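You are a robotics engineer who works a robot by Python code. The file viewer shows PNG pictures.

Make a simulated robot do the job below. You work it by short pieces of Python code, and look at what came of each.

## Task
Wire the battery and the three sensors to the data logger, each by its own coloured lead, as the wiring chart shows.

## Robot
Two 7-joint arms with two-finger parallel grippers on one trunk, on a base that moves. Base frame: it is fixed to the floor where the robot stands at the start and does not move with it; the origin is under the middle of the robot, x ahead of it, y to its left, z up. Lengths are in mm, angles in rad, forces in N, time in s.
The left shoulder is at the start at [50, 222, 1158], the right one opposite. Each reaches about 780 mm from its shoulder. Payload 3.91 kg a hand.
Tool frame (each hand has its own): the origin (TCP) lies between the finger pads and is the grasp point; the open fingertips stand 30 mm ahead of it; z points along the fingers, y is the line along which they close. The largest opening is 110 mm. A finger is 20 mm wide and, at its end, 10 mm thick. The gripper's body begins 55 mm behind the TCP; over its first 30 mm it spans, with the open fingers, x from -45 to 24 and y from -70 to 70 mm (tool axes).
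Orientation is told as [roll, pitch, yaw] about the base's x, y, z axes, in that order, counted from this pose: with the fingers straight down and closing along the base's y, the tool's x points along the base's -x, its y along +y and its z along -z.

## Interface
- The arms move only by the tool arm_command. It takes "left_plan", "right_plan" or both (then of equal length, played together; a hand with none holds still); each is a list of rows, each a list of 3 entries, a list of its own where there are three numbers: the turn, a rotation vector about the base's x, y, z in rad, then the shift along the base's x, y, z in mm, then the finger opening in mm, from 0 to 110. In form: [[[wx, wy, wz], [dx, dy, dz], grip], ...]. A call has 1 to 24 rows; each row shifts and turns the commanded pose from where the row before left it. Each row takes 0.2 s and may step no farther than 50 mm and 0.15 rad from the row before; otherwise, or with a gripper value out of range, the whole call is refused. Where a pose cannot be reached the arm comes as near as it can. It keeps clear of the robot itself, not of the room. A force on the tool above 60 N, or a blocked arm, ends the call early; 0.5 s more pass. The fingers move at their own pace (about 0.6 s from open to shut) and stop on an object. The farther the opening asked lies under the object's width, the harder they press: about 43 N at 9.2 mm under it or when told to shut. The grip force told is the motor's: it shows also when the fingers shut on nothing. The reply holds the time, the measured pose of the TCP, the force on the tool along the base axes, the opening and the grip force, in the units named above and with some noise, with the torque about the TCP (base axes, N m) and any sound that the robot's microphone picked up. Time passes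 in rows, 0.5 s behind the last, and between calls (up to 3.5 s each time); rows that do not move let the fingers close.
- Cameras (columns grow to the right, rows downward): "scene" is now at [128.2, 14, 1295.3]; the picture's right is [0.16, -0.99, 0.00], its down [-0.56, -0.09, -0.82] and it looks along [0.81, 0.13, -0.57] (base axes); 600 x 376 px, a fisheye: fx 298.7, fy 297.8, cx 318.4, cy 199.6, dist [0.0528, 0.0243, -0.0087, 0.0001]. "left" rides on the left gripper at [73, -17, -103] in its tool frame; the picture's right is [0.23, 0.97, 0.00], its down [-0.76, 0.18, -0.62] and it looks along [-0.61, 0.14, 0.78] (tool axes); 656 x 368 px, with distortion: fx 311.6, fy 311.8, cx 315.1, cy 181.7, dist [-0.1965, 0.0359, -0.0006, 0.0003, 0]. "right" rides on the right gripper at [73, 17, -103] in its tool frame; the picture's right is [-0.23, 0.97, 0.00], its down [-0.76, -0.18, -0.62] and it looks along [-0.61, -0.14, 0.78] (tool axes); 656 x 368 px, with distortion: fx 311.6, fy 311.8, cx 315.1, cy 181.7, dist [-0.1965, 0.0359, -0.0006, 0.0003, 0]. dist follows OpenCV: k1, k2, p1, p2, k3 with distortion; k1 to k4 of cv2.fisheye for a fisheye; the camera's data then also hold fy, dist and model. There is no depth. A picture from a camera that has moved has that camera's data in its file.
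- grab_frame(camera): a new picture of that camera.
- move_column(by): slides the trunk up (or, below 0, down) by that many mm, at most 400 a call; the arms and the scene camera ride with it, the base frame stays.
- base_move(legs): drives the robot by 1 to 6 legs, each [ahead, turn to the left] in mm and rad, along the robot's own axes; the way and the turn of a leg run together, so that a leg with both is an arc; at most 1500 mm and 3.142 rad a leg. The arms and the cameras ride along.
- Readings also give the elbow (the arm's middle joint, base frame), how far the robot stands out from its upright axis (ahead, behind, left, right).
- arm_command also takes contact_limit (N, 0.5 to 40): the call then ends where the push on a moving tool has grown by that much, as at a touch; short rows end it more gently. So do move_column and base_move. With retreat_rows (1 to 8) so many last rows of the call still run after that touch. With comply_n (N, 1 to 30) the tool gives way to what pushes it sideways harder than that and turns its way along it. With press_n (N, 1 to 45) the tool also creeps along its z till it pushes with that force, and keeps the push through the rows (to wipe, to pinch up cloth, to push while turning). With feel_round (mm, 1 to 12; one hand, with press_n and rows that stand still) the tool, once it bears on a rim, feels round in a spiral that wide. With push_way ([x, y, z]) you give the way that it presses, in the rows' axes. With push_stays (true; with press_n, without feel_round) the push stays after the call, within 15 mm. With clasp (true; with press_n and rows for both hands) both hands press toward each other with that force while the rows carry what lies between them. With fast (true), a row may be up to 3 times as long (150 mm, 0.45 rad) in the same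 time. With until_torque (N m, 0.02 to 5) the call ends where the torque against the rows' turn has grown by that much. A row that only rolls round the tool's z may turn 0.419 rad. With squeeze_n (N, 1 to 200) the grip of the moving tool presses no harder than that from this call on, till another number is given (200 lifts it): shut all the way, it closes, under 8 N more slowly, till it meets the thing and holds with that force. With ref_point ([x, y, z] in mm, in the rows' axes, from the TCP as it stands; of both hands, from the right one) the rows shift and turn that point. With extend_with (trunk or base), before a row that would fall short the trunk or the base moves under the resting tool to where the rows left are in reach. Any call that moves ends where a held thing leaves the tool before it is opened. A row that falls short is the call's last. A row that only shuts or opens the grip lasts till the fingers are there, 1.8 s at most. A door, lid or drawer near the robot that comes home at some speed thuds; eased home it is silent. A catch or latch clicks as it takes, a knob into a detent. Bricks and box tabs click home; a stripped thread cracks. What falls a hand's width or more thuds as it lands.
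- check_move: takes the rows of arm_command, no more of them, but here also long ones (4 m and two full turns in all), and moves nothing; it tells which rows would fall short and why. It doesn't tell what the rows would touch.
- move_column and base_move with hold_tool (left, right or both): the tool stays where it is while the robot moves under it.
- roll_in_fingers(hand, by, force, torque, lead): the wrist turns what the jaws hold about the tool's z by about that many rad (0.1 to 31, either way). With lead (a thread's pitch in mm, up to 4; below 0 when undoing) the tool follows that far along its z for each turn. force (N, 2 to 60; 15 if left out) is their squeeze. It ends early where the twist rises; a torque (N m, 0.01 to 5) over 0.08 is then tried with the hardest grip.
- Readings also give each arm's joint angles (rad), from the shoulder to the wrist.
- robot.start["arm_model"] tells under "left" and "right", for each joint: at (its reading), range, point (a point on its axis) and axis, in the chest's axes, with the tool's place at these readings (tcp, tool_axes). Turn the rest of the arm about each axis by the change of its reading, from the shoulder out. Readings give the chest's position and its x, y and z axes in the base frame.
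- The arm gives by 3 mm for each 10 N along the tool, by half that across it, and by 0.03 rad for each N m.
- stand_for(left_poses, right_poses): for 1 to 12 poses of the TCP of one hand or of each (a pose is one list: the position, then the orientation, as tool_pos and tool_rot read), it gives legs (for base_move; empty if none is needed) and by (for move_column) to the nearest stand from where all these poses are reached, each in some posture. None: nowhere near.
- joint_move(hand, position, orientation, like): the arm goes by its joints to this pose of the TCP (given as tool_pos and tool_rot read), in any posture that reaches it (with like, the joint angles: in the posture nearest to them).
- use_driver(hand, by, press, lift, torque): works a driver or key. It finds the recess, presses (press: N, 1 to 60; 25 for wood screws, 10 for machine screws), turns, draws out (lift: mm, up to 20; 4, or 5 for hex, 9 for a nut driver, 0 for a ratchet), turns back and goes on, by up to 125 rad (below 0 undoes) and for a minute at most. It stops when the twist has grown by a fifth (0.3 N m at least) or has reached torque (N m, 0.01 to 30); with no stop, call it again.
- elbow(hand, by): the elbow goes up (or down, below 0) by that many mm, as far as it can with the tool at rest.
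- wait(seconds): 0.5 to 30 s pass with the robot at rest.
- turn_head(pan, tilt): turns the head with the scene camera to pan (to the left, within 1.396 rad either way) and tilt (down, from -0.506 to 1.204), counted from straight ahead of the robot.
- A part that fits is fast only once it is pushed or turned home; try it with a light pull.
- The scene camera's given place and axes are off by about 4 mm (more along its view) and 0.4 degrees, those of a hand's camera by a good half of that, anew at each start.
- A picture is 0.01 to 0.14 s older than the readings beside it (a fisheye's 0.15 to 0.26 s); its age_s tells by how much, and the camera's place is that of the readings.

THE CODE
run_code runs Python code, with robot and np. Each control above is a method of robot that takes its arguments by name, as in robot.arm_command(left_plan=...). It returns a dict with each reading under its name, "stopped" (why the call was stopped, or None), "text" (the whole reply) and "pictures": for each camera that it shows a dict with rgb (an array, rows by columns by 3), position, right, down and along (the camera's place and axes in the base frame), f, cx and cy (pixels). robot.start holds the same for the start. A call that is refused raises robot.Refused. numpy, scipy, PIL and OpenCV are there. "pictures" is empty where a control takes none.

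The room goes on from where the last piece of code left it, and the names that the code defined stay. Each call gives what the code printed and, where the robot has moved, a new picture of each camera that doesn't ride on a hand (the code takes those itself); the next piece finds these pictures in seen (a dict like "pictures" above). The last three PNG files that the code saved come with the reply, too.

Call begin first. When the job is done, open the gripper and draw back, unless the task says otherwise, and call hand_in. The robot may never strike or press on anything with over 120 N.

Request:
begin()

```text
The code runs in /workdir/runs/start0.
t: 0.0
left_tool_pos: [436.6, 353.5, 1155.0]
left_tool_rot: [0.001, -0.003, 0.001]
left_wrist_force: [0.2, 0.3, -1.0]
left_moment: [-0.01, 0.0, 0.02]
left_opening: 109.9
left_grip_force: 0.1
left_joint angles: [-0.524, 2.265, 0.663, 1.531, 2.157, -1.607, 0.372]
left_elbow: [162.3, 443.4, 1324.4]
right_tool_pos: [398.4, -62.4, 1238.4]
right_tool_rot: [0.001, 0.0, -0.001]
right_wrist_force: [0.0, 0.4, -0.2]
right_moment: [0.0, -0.03, -0.01]
right_opening: 110.1
right_grip_force: 0.0
right_joint angles: [2.058, 0.33, -1.321, 1.426, -1.129, 2.011, -1.885]
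right_elbow: [301.4, -299.7, 1297.0]
trunk travel left (down, up): [-400.0, 82.0]
robot x, y, heading: [1.3, 1.3, -0.0]
stands out: [483.0, 293.0, 514.0, 368.0]
chest position: [-0.8, -0.1, 1157.1]
chest axes: [[1.0, 0.0, 0.0], [0.0, 1.0, 0.0], [0.0, 0.0, 1.0]]
head pan, tilt: [0.157, 0.604]
at 0 s; pictures: scene
```

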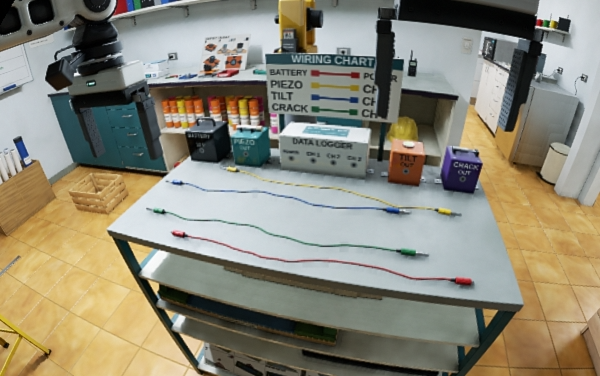

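```python
from PIL import Image
import cv2, json
print(robot.start.keys())
for k,v in robot.start.items():
    if k not in('pictures','text'): print(k, v)
p=robot.start['pictures']['scene']
print({k:v for k,v in p.items() if k!='rgb'})
def save(p,name,s=1):
    im=Image.fromarray(np.asarray(p['rgb']).astype(np.uint8))
    if s!=1: im=im.resize((im.width*s,im.height*s),Image.LANCZOS)
    im.save(name)
save(p,'s.png',3)
r=robot.grab_frame(camera='left'); print(r.keys()); pl=r['pictures']['left']; save(pl,'l.png',2)
r=robot.grab_frame(camera='right'); pr=r['pictures']['right']; save(pr,'r.png',2)
print({k:v for k,v in pr.items() if k!='rgb'})
```

```text
dict_keys(['stopped', 'text', 't', 'left_tool_pos', 'left_tool_rot', 'left_wrist_force', 'left_moment', 'left_opening', 'left_grip_force', 'left_joint angles', 'left_elbow', 'right_tool_pos', 'right_tool_rot', 'right_wrist_force', 'right_moment', 'right_opening', 'right_grip_force', 'right_joint angles', 'right_elbow', 'trunk travel left (down, up)', 'robot x, y, heading', 'stands out', 'chest position', 'chest axes', 'head pan, tilt', 'pictures', 'arm_model'])
stopped None
t 0.0
left_tool_pos [436.6, 353.5, 1155.0]
left_tool_rot [0.001, -0.003, 0.001]
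left_wrist_force [0.2, 0.3, -1.0]
left_moment [-0.01, 0.0, 0.02]
left_opening 109.9
left_grip_force 0.1
left_joint angles [-0.524, 2.265, 0.663, 1.531, 2.157, -1.607, 0.372]
left_elbow [162.3, 443.4, 1324.4]
right_tool_pos [398.4, -62.4, 1238.4]
right_tool_rot [0.001, 0.0, -0.001]
right_wrist_force [0.0, 0.4, -0.2]
right_moment [0.0, -0.03, -0.01]
right_opening 110.1
right_grip_force 0.0
right_joint angles [2.058, 0.33, -1.321, 1.426, -1.129, 2.011, -1.885]
right_elbow [301.4, -299.7, 1297.0]
trunk travel left (down, up) [-400.0, 82.0]
robot x, y, heading [1.3, 1.3, -0.0]
stands out [483.0, 293.0, 514.0, 368.0]
chest position [-0.8, -0.1, 1157.1]
chest axes [[1.0, 0.0, 0.0], [0.0, 1.0, 0.0], [0.0, 0.0, 1.0]]
head pan, tilt [0.157, 0.604]
arm_model {'left': {'at': [-0.52412, 2.26614, 0.66323, 1.53065, 2.15758, -1.6078, 0.37176], 'range': [[-1.15192, 2.96706], [-0.40143, 2.56563], [-2.56563, 2.56563], [0.03491, 2.51327], [-2.86234, 2.86234], [-2.00713, 2.00713], [-3.00197, 3.00197]], 'point': [[50.0, 157.8, 0.0], [50.0, 222.2, 0.0], [78.6, 290.8, 49.5], [163.8, 442.8, 165.4], [255.3, 425.0, 179.9], [437.6, 353.9, 187.1], [437.6, 353.9, 132.1]], 'axis': [[0.0, -1.0, 0.0], [0.8658, 0.0, -0.5004], [-0.3206, -0.7678, -0.5547], [0.2302, 0.5049, -0.8319], [-0.9309, 0.3633, -0.0371], [-0.3636, -0.9316, -0.0004], [-0.0002, -0.0003, 1.0]], 'slides': [False, False, False, False, False, False, False], 'tcp': [437.6, 353.9, -2.9], 'tool_axes': [[-1.0, 0.0003, -0.0002], [0.0003, 1.0, 0.0003], [0.0002, 0.0003, -1.0]]}, 'right': {'at': [2.05844, 0.33022, -1.32087, 1.42681, -1.12993, 2.00992, -1.88548], 'range': [[-1.15192, 2.96706], [-0.40143, 2.56563], [-2.56563, 2.56563], [0.03491, 2.51327], [-2.86234, 2.86234], [-2.00713, 2.00713], [-3.00197, 3.00197]], 'point': [[50.0, -157.8, 0.0],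 [50.0, -222.2, 0.0], [124.6, -251.2, 39.6], [301.9, -300.4, 139.2], [343.8, -230.2, 186.1], [398.6, -61.6, 269.5], [398.7, -61.6, 214.5]], 'axis': [[0.0, -1.0, 0.0], [0.4685, 0.0, -0.8835], [0.8357, -0.3243, 0.4432], [-0.5248, -0.234, 0.8184], [0.28, 0.8605, 0.4256], [-0.9509, 0.3094, 0.0], [0.0001, 0.0004, -1.0]], 'slides': [False, False, False, False, False, False, False], 'tcp': [398.7, -61.6, 79.5], 'tool_axes': [[-1.0, -0.0001, -0.0001], [-0.0001, 1.0, 0.0004], [0.0001, 0.0004, -1.0]]}}
{'position': array([ 128.2,   14. , 1295.3]), 'right': array([ 0.1572, -0.9876,  0.    ]), 'down': array([-0.5605, -0.0892, -0.8233]), 'along': array([ 0.8131,  0.1294, -0.5676]), 'f': 298.7, 'cx': 318.4, 'cy': 199.6, 'fy': 297.8, 'dist': array([ 0.0528,  0.0243, -0.0087,  0.0001]), 'model': 'fisheye', 'age_s': 0.17}
dict_keys(['stopped', 'text', 'taken', 'pictures'])
{'position': array([ 325.3,  -44.8, 1339.8]), 'right': array([ 2.264e-01,  9.741e-01, -1.000e-04]), 'down': array([ 0.7625, -0.1771,  0.6222]), 'along': array([ 0.606 , -0.141 , -0.7828]), 'f': 311.6, 'cx': 315.1, 'cy': 181.7, 'fy': 311.8, 'dist': array([-0.1965,  0.0359, -0.0006,  0.0003,  0.    ]), 'model': 'radial', 'age_s': 0.04}
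at 0 s; pictures: s.png, l.png, r.png
```

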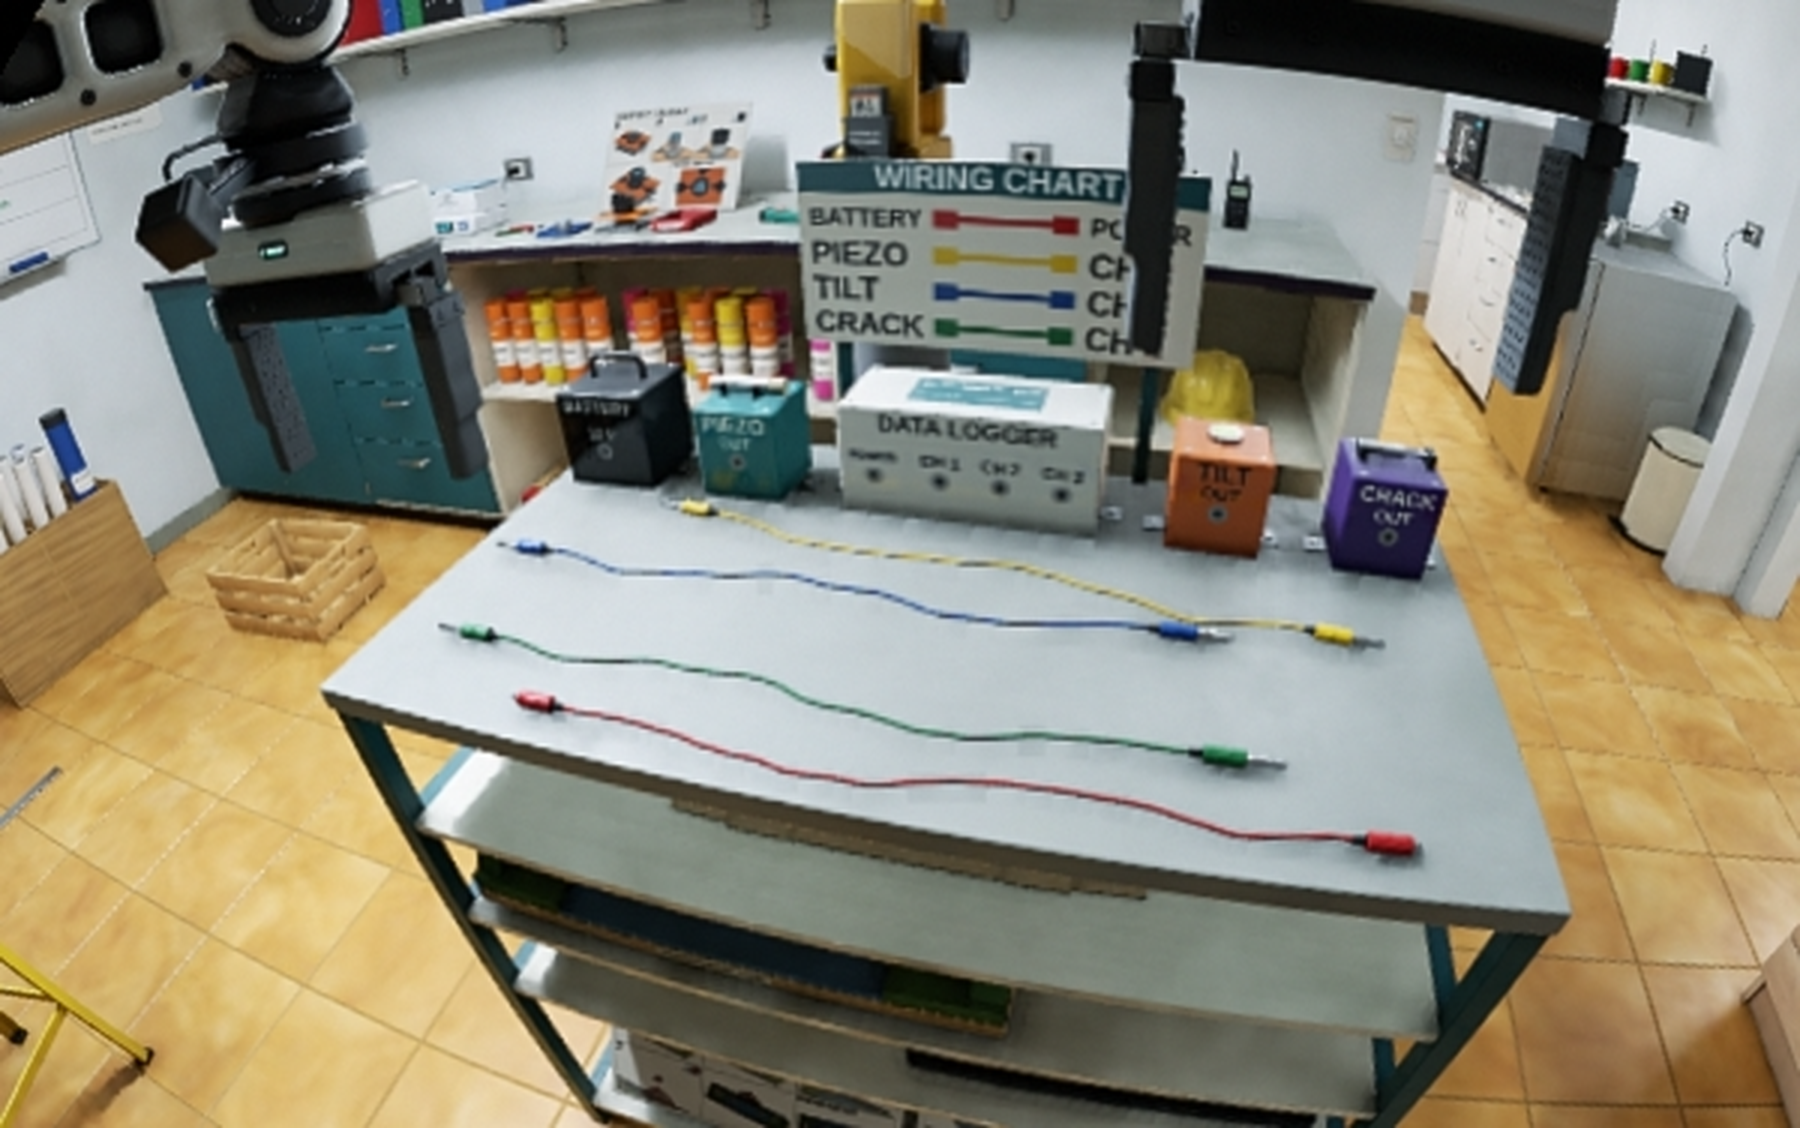

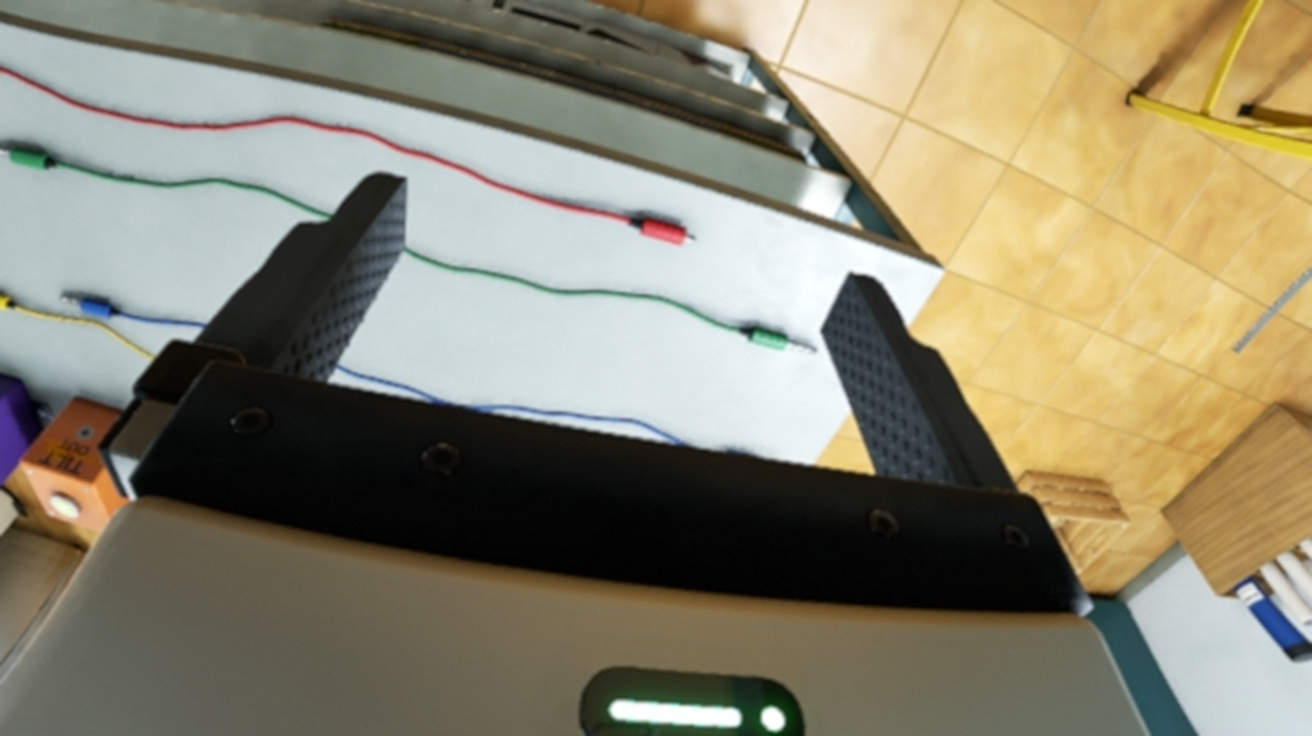

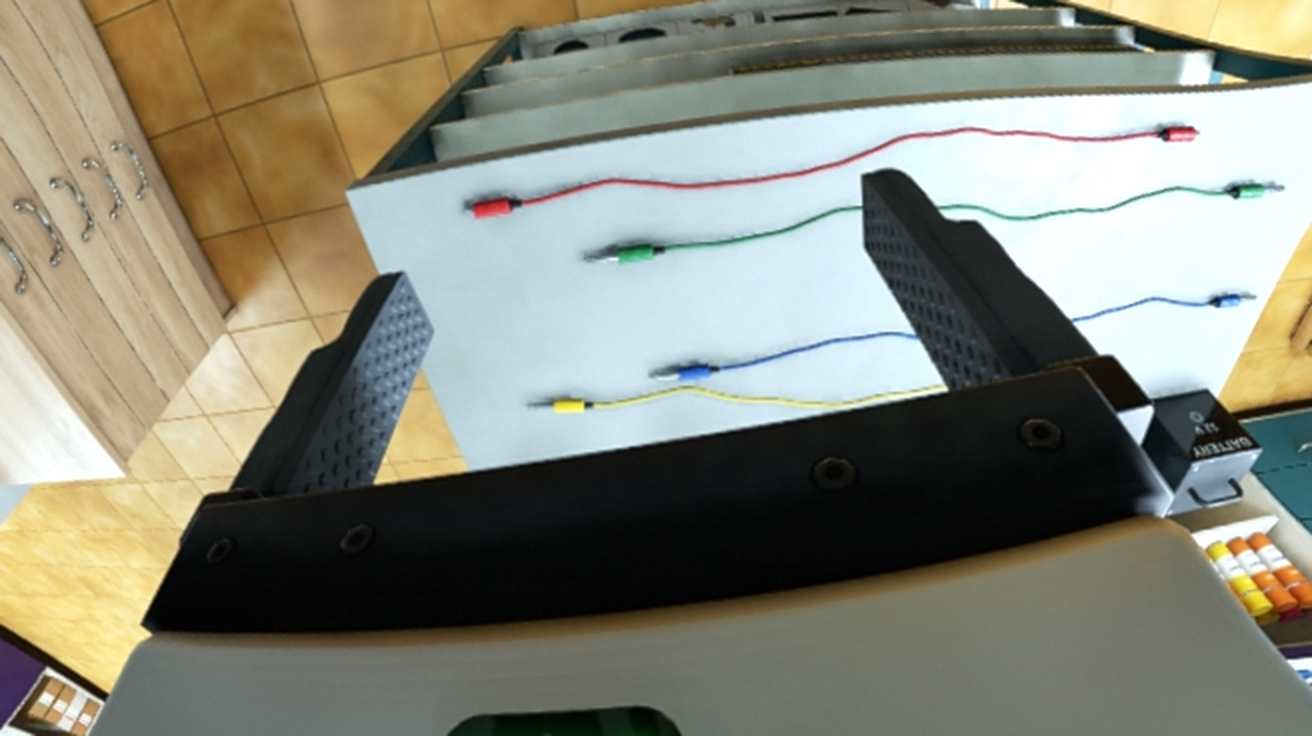

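```python
from scipy.spatial.transform import Rotation as Rot
from scipy.optimize import least_squares
def K(p): return np.array([[p['f'],0,p['cx']],[0,p.get('fy',p['f']),p['cy']],[0,0,1.]])
def CR(p): return np.array([p['right'],p['down'],p['along']]).T
def ray(p,u,v):
    pt=np.array([[[u,v]]],float)
    if p['model']=='fisheye': n=cv2.fisheye.undistortPoints(pt,K(p),np.array(p['dist'],float))[0,0]
    else: n=cv2.undistortPointsIter(pt,K(p),np.array(p['dist'],float),None,None,(3,100,1e-9))[0,0]
    d=CR(p)@np.array([n[0],n[1],1]); return np.array(p['position'],float), d/np.linalg.norm(d)
def proj(p,X):
    X=np.atleast_2d(np.array(X,float)); c=(X-np.array(p['position']))@CR(p)
    if p['model']=='fisheye': uv=cv2.fisheye.projectPoints(c[None],np.zeros(3),np.zeros(3),K(p),np.array(p['dist'],float))[0][0]
    else: uv=cv2.projectPoints(c,np.zeros(3),np.zeros(3),K(p),np.array(p['dist'],float))[0][:,0]
    return uv if len(uv)>1 else uv[0]
def onz(p,u,v,z):
    o,d=ray(p,u,v); return o+d*(z-o[2])/d[2]
def onplane(p,u,v,P,n):
    o,d=ray(p,u,v); return o+d*np.dot(np.array(P)-o,n)/np.dot(d,n)
def tri(obs):
    A=np.zeros((3,3));b=np.zeros(3);rs=[]
    for p,u,v in obs:
        o,d=ray(p,u,v);M=np.eye(3)-np.outer(d,d);A+=M;b+=M@o;rs.append((o,M))
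    X=np.linalg.solve(A,b); return X,[round(float(np.linalg.norm(M@(X-o))),2) for o,M in rs]
np.set_printoptions(precision=2,suppress=True)
ps=robot.start['pictures']['scene']
def S(u,v,s): return ((u+.5)/s-.5,(v+.5)/s-.5)
print('redL',tri([(ps,*S(535,701,3)),(pl,*S(663,232,2)),(pr,*S(1180,133,2))]))
print('redR',tri([(ps,*S(1390,843,3)),(pr,*S(491,207,2))]))
print('grL',tri([(ps,*S(476,632,3)),(pl,*S(768,339,2)),(pr,*S(1250,190,2))]))
print('grR',tri([(ps,*S(1225,755,3)),(pl,*S(28,157,2)),(pr,*S(635,254,2))]))
print('blL',tri([(ps,*S(531,546,3)),(pr,*S(1228,300,2))]))
print('blR',tri([(ps,*S(1178,631,3)),(pl,*S(96,307,2)),(pr,*S(694,372,2))]))
print('yR',tri([(ps,*S(1333,634,3)),(pr,*S(569,406,2))]))
print('tilt',tri([(ps,*S(1217,514,3)),(pl,*S(86,432,2))]))
print('bat',tri([(ps,*S(605,452,3)),(pr,*S(1197,416,2))]))
print('cornerL',tri([(ps,*S(322,689,3)),(pl,*S(943,267,2))]))
print('cornerR',tri([(ps,*S(1568,915,3)),(pr,*S(347,190,2))]))
```

```text
redL (array([545.65, 401.31, 875.01]), [1.69, 1.49, 2.72])
redR (array([ 498.93, -199.47,  882.28]), [0.06, 0.06])
grL (array([612.43, 501.81, 878.52]), [1.82, 1.36, 2.12])
grR (array([575.2 , -98.81, 870.91]), [3.23, 2.02, 1.67])
blL (array([735.63, 515.09, 888.28]), [0.96, 0.96])
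blR (array([714.4 , -71.46, 870.91]), [3.63, 2.18, 1.83])
yR (array([ 714.78, -198.07,  885.6 ]), [0.13, 0.13])
tilt (array([ 852.82, -109.65,  906.13]), [3.75, 3.75])
bat (array([873.39, 500.55, 921.33]), [0.36, 0.36])
cornerL (array([525.61, 615.28, 868.24]), [1.16, 1.16])
cornerR (array([ 456.8 , -317.87,  869.18]), [0.46, 0.46])
at 0 s; pictures: none, as the robot has not moved
```

```python
R0=np.diag([-1.,1,-1])
def rpy2R(r): return Rot.from_euler('xyz',r).as_matrix()@R0
def R2rpy(R): return Rot.from_matrix(R@R0.T).as_euler('xyz')
st={k:v for k,v in robot.start.items() if k not in('pictures',)}
grip={'left':110.,'right':110.}
def upd(r):
    for k,v in r.items():
        if k!='pictures': st[k]=v
    return r
def pose(h): return np.array(st[h+'_tool_pos'],float), rpy2R(st[h+'_tool_rot'])
def brief(h,r=None):
    print(h,'pos',st[h+'_tool_pos'],'rot',st[h+'_tool_rot'],'F',st[h+'_wrist_force'],'M',st[h+'_moment'],'open',st[h+'_opening'],'gf',st[h+'_grip_force'],'stopped:',st['stopped'])
def rows_to(h,P,R,g=None,step=40,astep=0.12,frm=None):
    P0,Rc=pose(h) if frm is None else frm
    if R is None: R=Rc
    if np.ndim(R)==1: R=rpy2R(R)
    d=np.array(P,float)-P0; w=Rot.from_matrix(R@Rc.T).as_rotvec()
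    n=max(1,int(np.ceil(np.linalg.norm(d)/step)),int(np.ceil(np.linalg.norm(w)/astep)))
    g=grip[h] if g is None else g
    return [[(w/n).tolist(),(d/n).tolist(),float(g)] for _ in range(n)]
def cmd(h,rows,**kw):
    for i in range(0,len(rows),24):
        r=upd(robot.arm_command(**{h+'_plan':rows[i:i+24]},**kw))
        grip[h]=rows[min(i+23,len(rows)-1)][2]
        if r['stopped']: print('STOP',r['stopped']); break
    return r
def goto(h,P,R=None,g=None,step=40,astep=0.12,quiet=False,**kw):
    r=cmd(h,rows_to(h,P,R,g,step,astep),**kw)
    if not quiet: brief(h)
    return r
def chk(h,P,R,frm=None):
    return robot.check_move(**{h+'_plan':rows_to(h,P,R,step=150,astep=0.4,frm=frm)})['text']
def grab(c): return robot.grab_frame(camera=c)['pictures'][c]
print(chk('right',[480,-220,1100],[0,-0.7,0.3]))
r=goto('right',[480,-220,1100],[0,-0.7,0.3])
print(r['text'])
ps1=grab('scene'); pr1=grab('right')
def crop(p,name,box,s=4,rot=False):
    im=Image.fromarray(np.asarray(p['rgb']).astype(np.uint8)).crop(box)
    im=im.resize((im.width*s,im.height*s),Image.BICUBIC)
    if rot: im=im.rotate(180)
    im.save(name)
crop(ps1,'s.png',(170,40,500,230),5); save(pr1,'r.png',2)
```

```text
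every row is in reach
right pos [479.6, -220.7, 1098.0] rot [-0.006, -0.701, 0.305] F [-0.3, 0.0, -0.4] M [0.0, 0.01, 0.02] open 110.1 gf 0.1 stopped: None
t: 1.9
left_tool_pos: [436.6, 353.6, 1155.1]
left_tool_rot: [0.001, -0.003, 0.001]
left_wrist_force: [0.0, 0.1, -0.2]
left_moment: [-0.01, 0.02, -0.01]
left_opening: 109.9
left_grip_force: 0.2
left_joint angles: [-0.524, 2.265, 0.663, 1.531, 2.157, -1.607, 0.372]
left_elbow: [166.2, 446.0, 1321.9]
right_tool_pos: [479.6, -220.7, 1098.0]
right_tool_rot: [-0.006, -0.701, 0.305]
right_wrist_force: [-0.3, 0.0, -0.4]
right_moment: [0.0, 0.01, 0.02]
right_opening: 110.1
right_grip_force: 0.1
right_joint angles: [1.775, 1.127, -1.499, 2.103, -1.824, 1.208, -2.403]
right_elbow: [192.3, -482.9, 1189.8]
right joints allow a turn about the tool's z of: [5.411, -0.524]
trunk travel left (down, up): [-400.0, 82.0]
robot x, y, heading: [1.3, 1.3, -0.0]
stands out: [524.0, 293.0, 515.0, 545.0]
chest position: [-0.8, -0.0, 1157.5]
chest axes: [[1.0, 0.0, 0.0], [0.0, 1.0, -0.0001], [0.0, 0.0001, 1.0]]
head pan, tilt: [0.157, 0.604]
at 2 s; pictures: scene, s.png, r.png
```

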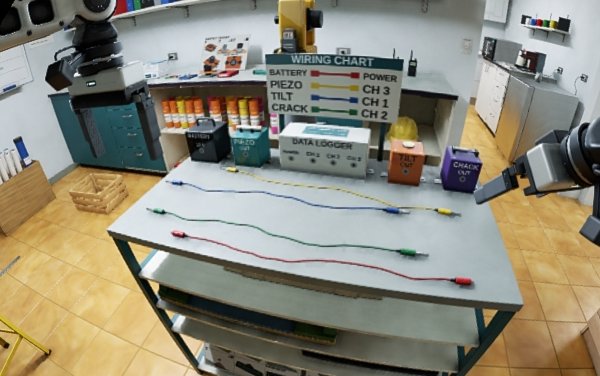

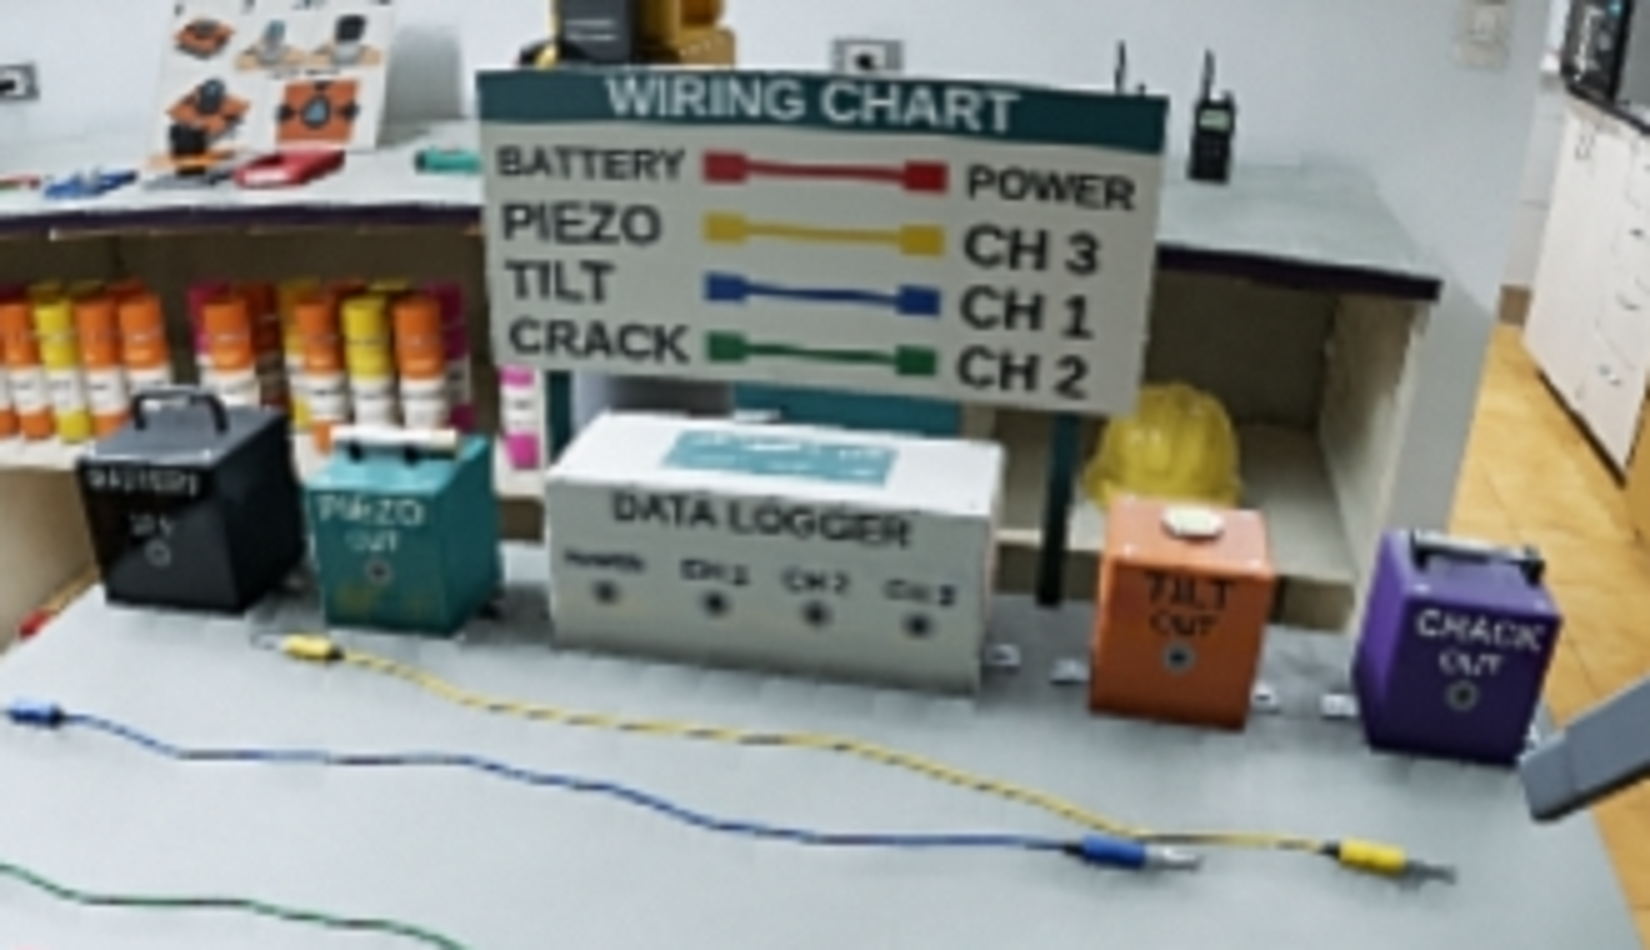

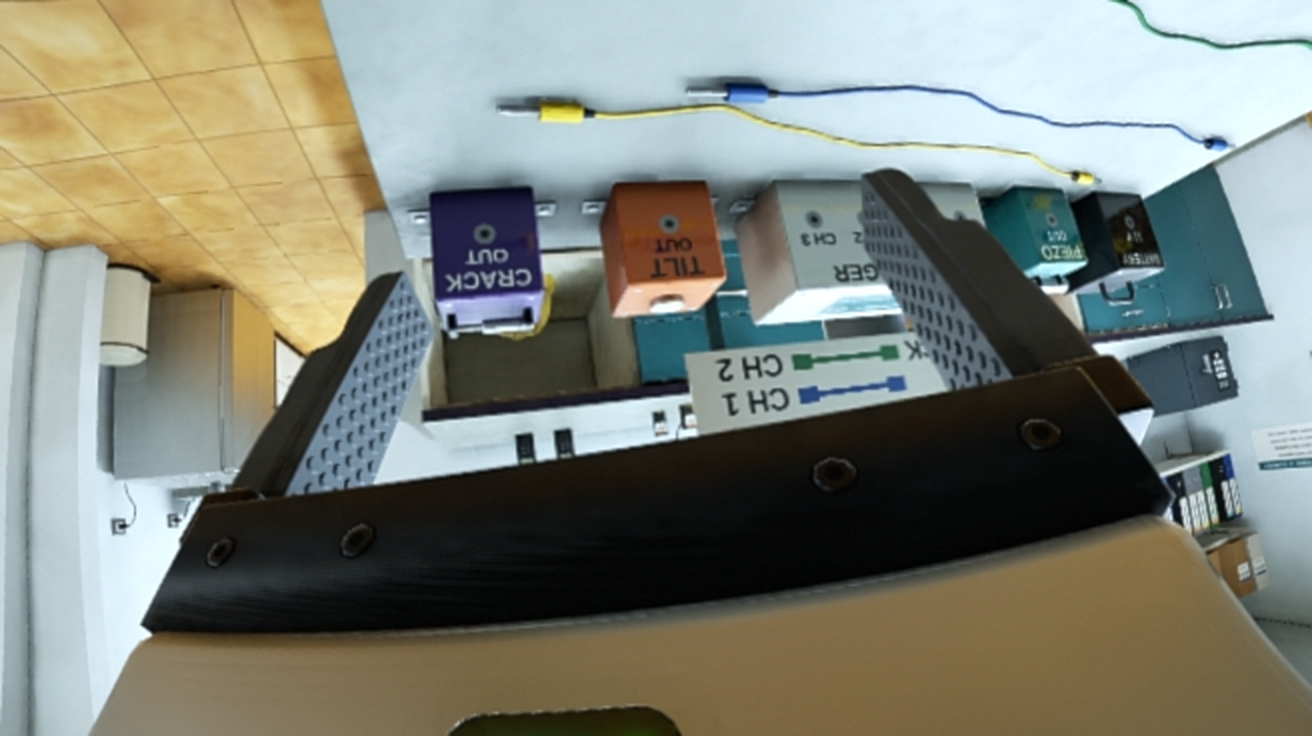

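```python
def C(u,v,box,s): return (box[0]+(u+.5)/s-.5, box[1]+(v+.5)/s-.5)
b=(170,40)
for n,a,c in [('crack',(1463,694),(485,233)),('tilt',(1179,657),(669,222)),('ch3',(918,624),(814,218)),('piezo',(378,571),(1054,219)),('bat',(159,551),(1128,220)),
  ('tilt top R',(1272,571),(616,317)),('tilt top L',(1102,558),(725,283)),('tilt botR',(1245,729),(613,183)),('tilt botL',(1090,712),(706,181)),('log topR',(985,516),(797,289)),('log botR',(975,694),(776,181)),
  ('chart botR',(1137,415),(686,353))]:
    print(n,tri([(ps1,*C(*a,b,5)),(pr1,*S(*c,2))]))
for n,a in [('log botL',(555,640)),('log botR',(975,694)),('bat botL',(106,601)),('bat botR',(237,611)),('pz botL',(328,627)),('pz botR',(448,636)),('cr botL',(1372,748)),('cr botR',(1518,765)),('tilt botR',(1245,729)),('tilt botL',(1090,712))]:
    print(n,onz(ps1,*C(*a,b,5),869))
for tl in (0,-0.3,-0.45):
    print(robot.stand_for(left_poses=[[[830,500,945],[0,tl,-0.07]][0]+[0,tl,-0.07],[830,230,945,0,tl,-0.07]],right_poses=[[810,-230,945,0,tl,-0.07],[820,100,945,0,tl,-0.07]]))
```

```text
crack (array([ 839.47, -268.8 ,  907.43]), [4.57, 4.57])
tilt (array([ 851.93, -109.89,  906.15]), [4.56, 4.56])
ch3 (array([863.43,  34.44, 906.29]), [4.67, 4.67])
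piezo (array([879.28, 356.29, 909.89]), [3.82, 3.82])
bat (array([899.06, 519.02, 905.57]), [5.0, 5.0])
tilt top R (array([ 875.3 , -160.19,  967.01]), [9.6, 9.6])
tilt top L (array([869.61, -62.77, 957.25]), [0.7, 0.7])
tilt botR (array([ 850.15, -154.13,  865.3 ]), [4.74, 4.74])
tilt botL (array([857.61, -66.45, 863.9 ]), [3.7, 3.7])
log topR (array([867.85,   2.88, 973.17]), [4.13, 4.13])
log botR (array([852.4 ,  -0.59, 871.12]), [4.5, 4.5])
chart botR (array([979.62, -83.15, 997.54]), [5.35, 5.35])
log botL [889.77 250.51 869.  ]
log botR [865.01  -1.17 869.  ]
bat botL [905.23 571.17 869.  ]
bat botR [901.15 468.8  869.  ]
pz botL [887.29 398.03 869.  ]
pz botR [885.68 317.38 869.  ]
cr botL [ 845.68 -227.57  869.  ]
cr botR [ 842.91 -314.95  869.  ]
tilt botR [ 853.17 -154.72  869.  ]
tilt botL [856.19 -66.42 869.  ]
{'stopped': None, 'text': 'legs: None\nby: None', 'legs': None, 'by': None, 'pictures': {}}
{'stopped': None, 'text': 'legs: None\nby: None', 'legs': None, 'by': None, 'pictures': {}}
{'stopped': None, 'text': 'legs: None\nby: None', 'legs': None, 'by': None, 'pictures': {}}
at 2 s; pictures: scene
```

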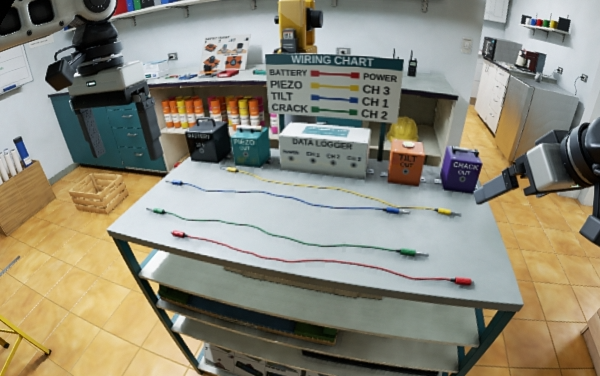

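```python
for tl in (0,-0.45,-0.7):
  for P in ([860,519,940],[835,130,940],[805,-268,940]):
    for h in('left','right'):
        try:
            r=robot.stand_for(**{h+'_poses':[P+[0,tl,-0.075]]})
            print(tl,P,h,r['legs'],r['by'])
        except Exception as e: print(e)
```

```text
0 [860, 519, 940] left [[0.0, 1.19], [403.9, 0.0], [0.0, -2.238]] 0.0
0 [860, 519, 940] right [[0.0, 1.176], [975.0, 0.0], [0.0, -1.176]] 0.0
0 [835, 130, 940] left [[0.0, 0.464], [167.7, 0.0], [0.0, -1.511]] 0.0
0 [835, 130, 940] right [[0.0, 0.785], [212.1, 0.0], [0.0, 0.262]] 0.0
0 [805, -268, 940] left [[0.0, -1.107], [670.8, 0.0], [0.0, 1.107]] 0.0
0 [805, -268, 940] right [[0.0, -0.464], [167.7, 0.0], [0.0, 1.511]] 0.0
-0.45 [860, 519, 940] left [[0.0, 1.107], [335.4, 0.0], [0.0, -1.63]] 0.0
-0.45 [860, 519, 940] right [[0.0, 1.25], [711.5, 0.0], [0.0, -0.988]] 0.0
-0.45 [835, 130, 940] left [[150.0, 0.0], [0.0, -0.524]] 0.0
-0.45 [835, 130, 940] right [[0.0, 0.983], [270.4, 0.0], [0.0, -0.459]] 0.0
-0.45 [805, -268, 940] left [[0.0, -0.983], [270.4, 0.0], [0.0, 0.459]] 0.0
-0.45 [805, -268, 940] right [[0.0, -0.464], [167.7, 0.0], [0.0, 0.726]] 0.0
-0.7 [860, 519, 940] left [[0.0, 0.983], [270.4, 0.0], [0.0, -1.506]] 0.0
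-0.7 [860, 519, 940] right [[0.0, 1.25], [711.5, 0.0], [0.0, -1.25]] 0.0
-0.7 [835, 130, 940] left [[150.0, 0.0], [0.0, -0.262]] 0.0
-0.7 [835, 130, 940] right [[0.0, 0.785], [212.1, 0.0], [0.0, -0.262]] 0.0
-0.7 [805, -268, 940] left [[0.0, -1.107], [335.4, 0.0], [0.0, 0.845]] 0.0
-0.7 [805, -268, 940] right [[150.0, 0.0], [0.0, 0.262]] 0.0
at 2 s; pictures: scene
```

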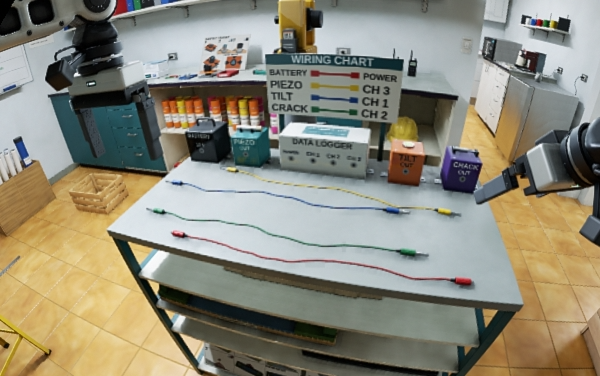

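```python
r=upd(robot.turn_head(pan=0.0,tilt=1.2))
pd=grab('scene'); save(pd,'s.png',2); print({k:v for k,v in pd.items() if k!='rgb'})
```

```text
{'position': array([  96.3,   -0.1, 1250.9]), 'right': array([-0., -1.,  0.]), 'down': array([-0.93,  0.  , -0.36]), 'along': array([ 0.36, -0.  , -0.93]), 'f': 298.7, 'cx': 318.4, 'cy': 199.6, 'fy': 297.8, 'dist': array([ 0.05,  0.02, -0.01,  0.  ]), 'model': 'fisheye', 'age_s': 0.178}
at 3 s; pictures: scene, s.png
```

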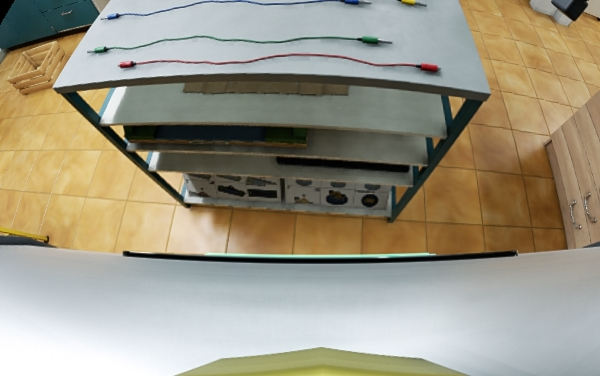

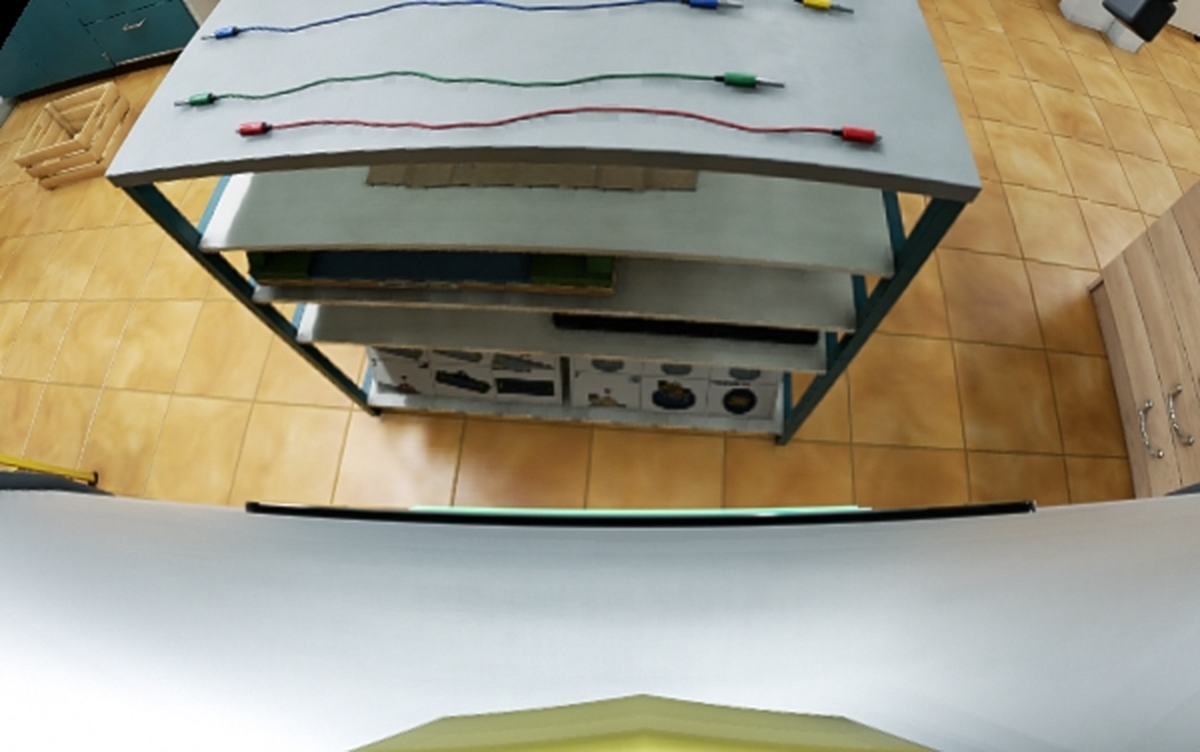

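```python
AM=robot.start['arm_model']
def fk(h,q,full=False):
    m=AM[h]; R=np.eye(3); t=np.zeros(3); pts=[]
    for i in range(7):
        a=np.array(m['axis'][i]);a=a/np.linalg.norm(a); p=np.array(m['point'][i])
        pts.append(R@p+t)
        Ri=Rot.from_rotvec(a*(q[i]-m['at'][i])).as_matrix()
        t=R@(p-Ri@p)+t; R=R@Ri
    P=R@np.array(m['tcp'])+t; Rt=R@np.array(m['tool_axes']).T
    return (P,Rt,pts) if full else (P,Rt)
def chest(): return np.array(st['chest position']),np.array(st['chest axes']).T
for h in('left','right'):
    P,R=fk(h,st[h+'_joint angles']); c,A=chest(); print(c+A@P,R2rpy(A@R),st[h+'_tool_pos'])
print(chk('right',[150,-480,1100],[0,0,0]))
print(chk('left',[150,480,1100],[0,0,0]))
print(onz(pd,300,252,0), onz(pd,*S(783,445,2),0), onz(pd,*S(376,416,2),0), onz(pd,*S(1090,290,2),0), onz(pd,*S(95,483,2),0))
```

```text
[ 436.67  353.86 1154.24] [-0. -0. -0.] [436.6, 353.5, 1155.1]
[ 479.45 -219.18 1098.36] [-0.01 -0.7   0.3 ] [479.5, -220.3, 1098.5]
right hand would fall short: row 3 (row 3: joint 6, 7 at its end (1 is at the shoulder); short by 20.0 mm and 0.035 rad; another posture of the arm reaches the last pose; with extend_with the robot looks for a place from which the rows are in reach)
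every row is in reach
[342.55  77.86   0.  ] [ 473.26 -323.89    0.  ] [541.02 612.77   0.  ] [  929.06 -1336.3      0.  ] [ 338.07 1480.4     0.  ]
at 3 s; pictures: scene
```

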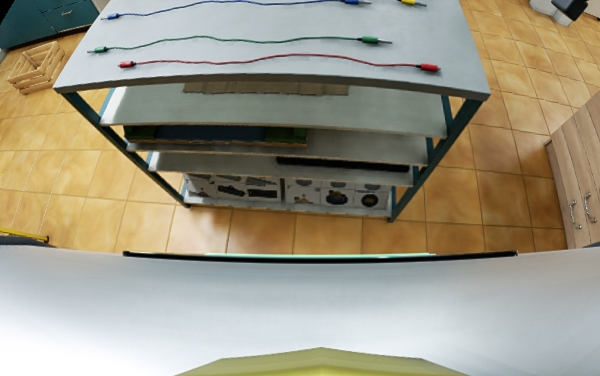

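```python
print(chk('right',[170,-520,1060],[0,0,-0.6]))
print(chk('left',[150,500,1100],[0,0,0]))
r=goto('right',[170,-520,1060],[0,0,-0.6]); print(st['stands out'],st['right_joint angles'])
r=goto('left',[150,500,1100],[0,0,0]); print(st['stands out'],st['left_joint angles'])
r=upd(robot.turn_head(pan=0.0,tilt=0.7))
```

```text
every row is in reach
every row is in reach
right pos [170.3, -515.9, 1062.9] rot [0.008, 0.001, -0.596] F [-1.7, 0.2, 0.2] M [0.0, 0.0, -0.02] open 110.1 gf 0.0 stopped: None
[483.0, 293.0, 514.0, 581.0] [1.428, 2.199, -1.161, 2.07, -1.344, 1.782, -2.632]
left pos [149.9, 502.5, 1101.2] rot [-0.006, 0.001, -0.002] F [0.6, -1.4, 0.0] M [-0.03, 0.03, -0.01] open 109.9 gf 0.1 stopped: None
[293.0, 293.0, 573.0, 581.0] [1.176, 2.354, -0.948, 2.096, 1.984, -1.71, -0.145]
at 10 s; pictures: scene
```

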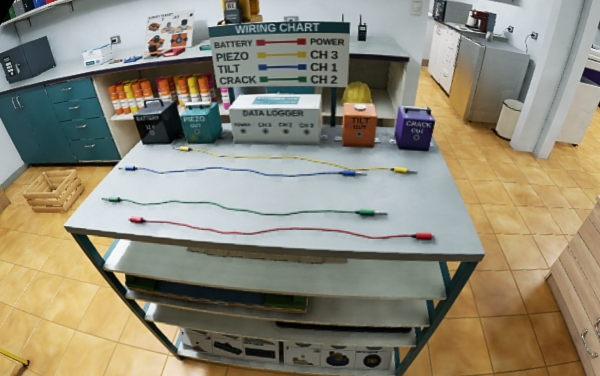

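```python
print(chk('left',[250,450,1100],[0,0.35,-0.6]))
r=goto('left',[250,450,1100],[0,0.35,-0.6])
p=grab('left'); save(p,'l.png',2)
pb=p
```

```text
every row is in reach
left pos [249.8, 448.5, 1099.0] rot [0.001, 0.349, -0.6] F [-0.1, 0.1, -0.5] M [0.01, 0.02, 0.0] open 109.9 gf 0.0 stopped: None
at 12 s; pictures: scene, l.png
```

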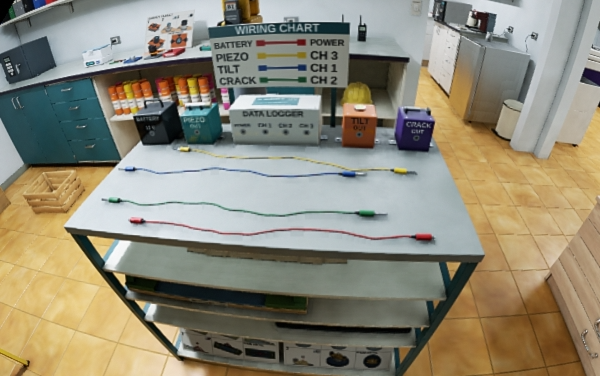

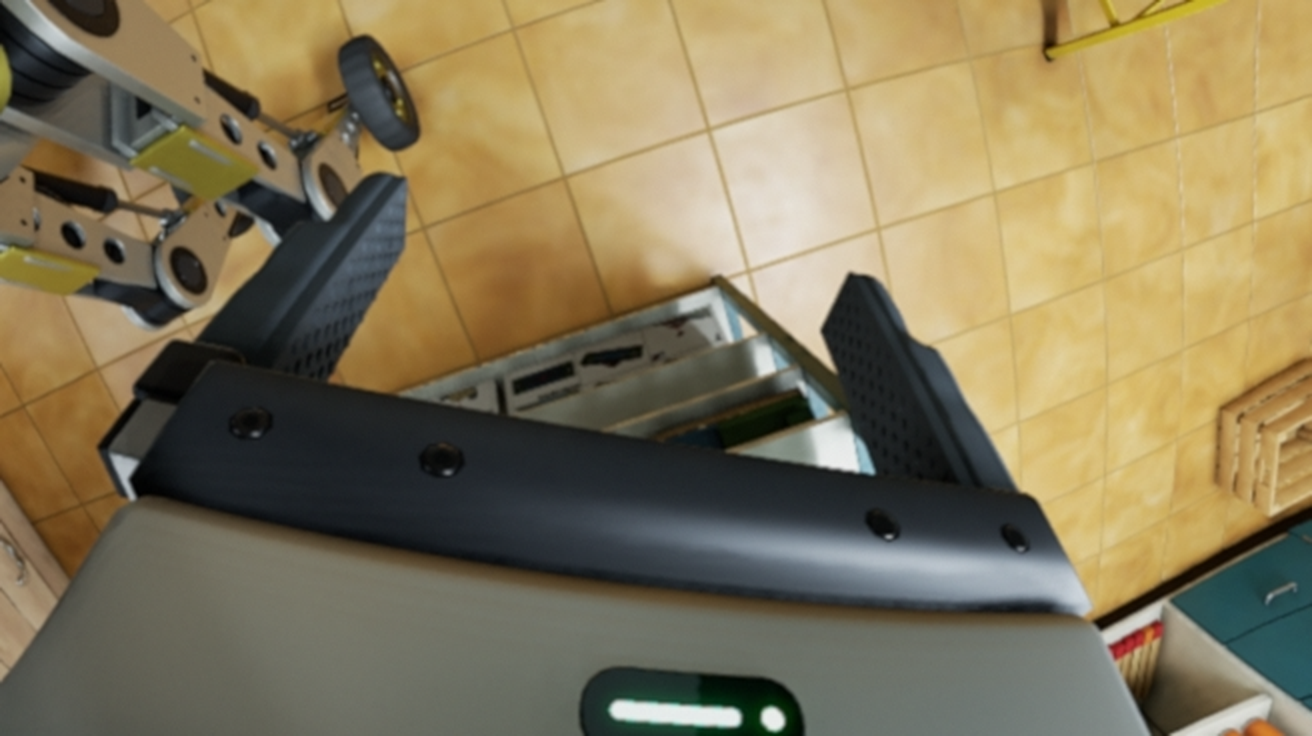

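```python
YAW=-0.074
U=np.array([np.cos(YAW),np.sin(YAW),0]);V=np.array([-np.sin(YAW),np.cos(YAW),0]);Z=np.array([0,0,1.])
def ik(h,P,R,q0,c=None,A=None,reg=0.02):
    if c is None: c,A=chest()
    Pl=A.T@(np.array(P)-c); Rl=A.T@R; rg=np.array(AM[h]['range']); mid=rg.mean(1); hw=(rg[:,1]-rg[:,0])/2
    def f(q):
        p,r=fk(h,q); return np.r_[(p-Pl),200*Rot.from_matrix(r@Rl.T).as_rotvec(),reg*50*((q-mid)/hw)**3]
    s=least_squares(f,np.clip(q0,rg[:,0]+1e-3,rg[:,1]-1e-3),bounds=(rg[:,0],rg[:,1]),max_nfev=80)
    q=s.x; return q,np.linalg.norm(f(q)[:6]),np.min(np.minimum(q-rg[:,0],rg[:,1]-q))
c=165*U+184*V+1157*Z; A=Rot.from_euler('z',YAW).as_matrix()
TL=0.45
socks={'crack':-207,'tilt':-47,'ch3':97,'ch2':155,'ch1':213,'pow':270,'piezo':419,'bat':583}
seed={'left':np.array(st['left_joint angles']),'right':np.array([1.428,2.199,-1.161,2.07,1.8,-1.782,0.5])}
seed2=np.array(st['right_joint angles'])
for h,sd,ns in(('right',seed['right'],['crack','tilt','ch3','ch2']),('right',seed2,['crack','tilt','ch3','ch2']),('left',seed['left'],['ch2','ch1','pow','piezo','bat'])):
    for n in ns:
        q,e,m=ik(h,828*U+socks[n]*V+930*Z,rpy2R([0,-TL,YAW]),sd,c,A); print(h,n,q,round(e,1),round(m,2),fk(h,q,True)[2][3])
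    for P in ([[499,-199],[575,-99],[714,-71],[715,-198]] if h=='right' else [[546,401],[612,502],[736,515],[830,410]]):
        q,e,m=ik(h,P+[900],rpy2R([0,-TL,-1.6 if h=='right' else 1.5]),sd,c,A); print(h,P,q,round(e,1),round(m,2),fk(h,q,True)[2][3])
```

```text
right crack [ 1.3   0.65 -1.12  0.75  1.19 -1.15  0.06] 0.0 0.72 [ 291.7  -386.96  -58.16]
right tilt [ 1.34  0.49 -1.3   1.    1.1  -1.2   0.51] 0.0 0.81 [ 315.43 -345.64  -57.08]
right ch3 [ 1.39  0.16 -1.38  0.85  1.04 -1.22  0.72] 0.0 0.56 [ 342.61 -250.62  -50.16]
right ch2 [ 1.41 -0.03 -1.4   0.66  1.03 -1.2   0.73] 0.0 0.37 [ 343.45 -193.58  -44.84]
right [499, -199] [ 1.41  1.19 -1.71  2.17  1.1  -1.74  2.54] 0.0 0.27 [ 177.45 -490.77  -23.92]
right [575, -99] [ 1.61  0.71 -1.91  1.88  1.31 -1.68  2.72] 0.0 0.28 [ 287.35 -402.78    1.89]
right [714, -71] [ 1.53  0.34 -1.81  1.13  1.32 -1.63  2.34] 0.0 0.37 [ 336.67 -302.77  -16.51]
right [715, -198] [ 1.48  0.59 -1.71  1.12  1.19 -1.59  2.1 ] 0.0 0.42 [ 306.23 -372.41  -26.99]
right crack [ 1.51  0.69 -1.68  0.8  -1.57  0.98 -3.  ] 4.1 0.0 [ 291.16 -396.78  -17.55]
right tilt [ 1.51  0.5  -1.67  1.   -1.78  1.04 -2.57] 0.0 0.43 [ 319.57 -348.62  -17.21]
right ch3 [ 1.52  0.16 -1.7   0.85 -1.83  1.09 -2.36] 0.0 0.57 [ 346.29 -251.5   -17.26]
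right ch2 [ 1.51 -0.03 -1.69  0.66 -1.83  1.11 -2.37] 0.0 0.37 [ 346.13 -194.27  -21.73]
right [499, -199] [ 1.55  1.18 -1.87  2.17 -2.01  1.69 -0.58] 0.0 0.32 [ 181.93 -489.51   -9.15]
right [575, -99] [ 1.7   0.68 -2.03  1.88 -1.77  1.6  -0.41] 0.0 0.41 [ 291.08 -396.32   22.53]
right [714, -71] [ 1.59  0.32 -1.93  1.13 -1.72  1.57 -0.79] 0.0 0.44 [ 338.4  -298.17   -0.92]
right [715, -198] [ 1.56  0.58 -1.87  1.12 -1.84  1.52 -1.02] 0.0 0.49 [ 309.44 -369.02   -8.81]
left ch2 [-1.15  2.57  0.94  1.72  1.36 -0.53  1.25] 191.3 0.0 [290.86 370.72  94.35]
left ch1 [-1.15  2.57  0.9   1.67  1.4  -0.55  1.18] 154.9 0.0 [290.87 371.13  93.65]
left pow [-1.15  2.57  0.85  1.6   1.46 -0.56  1.1 ] 122.1 0.0 [290.87 371.63  92.86]
left piezo [-1.15  2.57  0.68  1.38  1.75 -0.56  0.74] 55.5 0.0 [290.62 373.68  90.16]
left bat [-1.15  2.57  0.35  1.06  2.5  -0.51 -0.02] 31.5 0.0 [289.08 378.54  85.85]
left [546, 401] [-1.13  2.5   0.71  2.14  1.48 -1.34  2.96] 0.0 0.02 [279.09 389.5   92.19]
left [612, 502] [-1.02  2.35  0.51  1.9   1.47 -1.22  2.56] 0.0 0.13 [242.51 428.09  97.58]
left [736, 515] [-1.15  2.57  0.5   1.36  1.75 -1.09  2.18] 13.4 0.0 [289.95 376.21  87.63]
left [830, 410] [-1.15  2.57  0.68  1.38  1.67 -0.99  2.25] 99.2 0.0 [290.62 373.67  90.16]
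at 12 s; pictures: none, as the robot has not moved
```

```python
print(st['left_joint angles'],st['right_joint angles'])
rng=np.random.default_rng(0)
def iks(h,P,R,c=None,A=None,n=25):
    rg=np.array(AM[h]['range']); out=[]
    for i in range(n):
        q,e,m=ik(h,P,R,rng.uniform(rg[:,0],rg[:,1]),c,A)
        if e<1 and not any(np.abs(q-o[0]).max()<0.15 for o in out): out.append((q,m))
    return sorted(out,key=lambda o:-o[1])
for q,m in iks('left',828*U+419*V+930*Z,rpy2R([0,-TL,YAW]),c,A): print(q,round(m,2),fk('left',q,True)[2][3])
```

```text
[0.304, 2.101, -0.225, 2.051, 1.97, -1.78, -0.3] [1.429, 2.197, -1.169, 2.072, -1.351, 1.777, -2.63]
[ 1.3   0.49 -1.2   1.    1.03 -1.23  0.49] 0.78 [313.58 344.76 -66.95]
[ 1.22  0.45 -1.02  1.    0.9  -1.3   0.44] 0.71 [311.81 336.67 -85.61]
[ 1.61  0.49 -1.88  1.    1.52 -0.95  0.58] 0.68 [321.12 346.49   4.94]
[ 1.14  0.4  -0.82  1.    0.75 -1.36  0.37] 0.64 [ 310.12  324.11 -104.54]
[ 1.51  0.51 -1.67  1.   -1.78  1.04 -2.58] 0.43 [318.66 350.63 -17.37]
[ 1.73 -0.4   2.15  1.    1.43  0.85  2.51] 0.01 [329.43 123.02  32.48]
[ 1.21 -0.4   1.01  1.    2.28  1.32  2.67] 0.0 [316.65 122.41 -88.95]
[ 1.72 -0.4   2.12  1.   -1.69 -0.86 -0.63] 0.0 [329.2  121.57  29.9 ]
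at 12 s; pictures: none, as the robot has not moved
```

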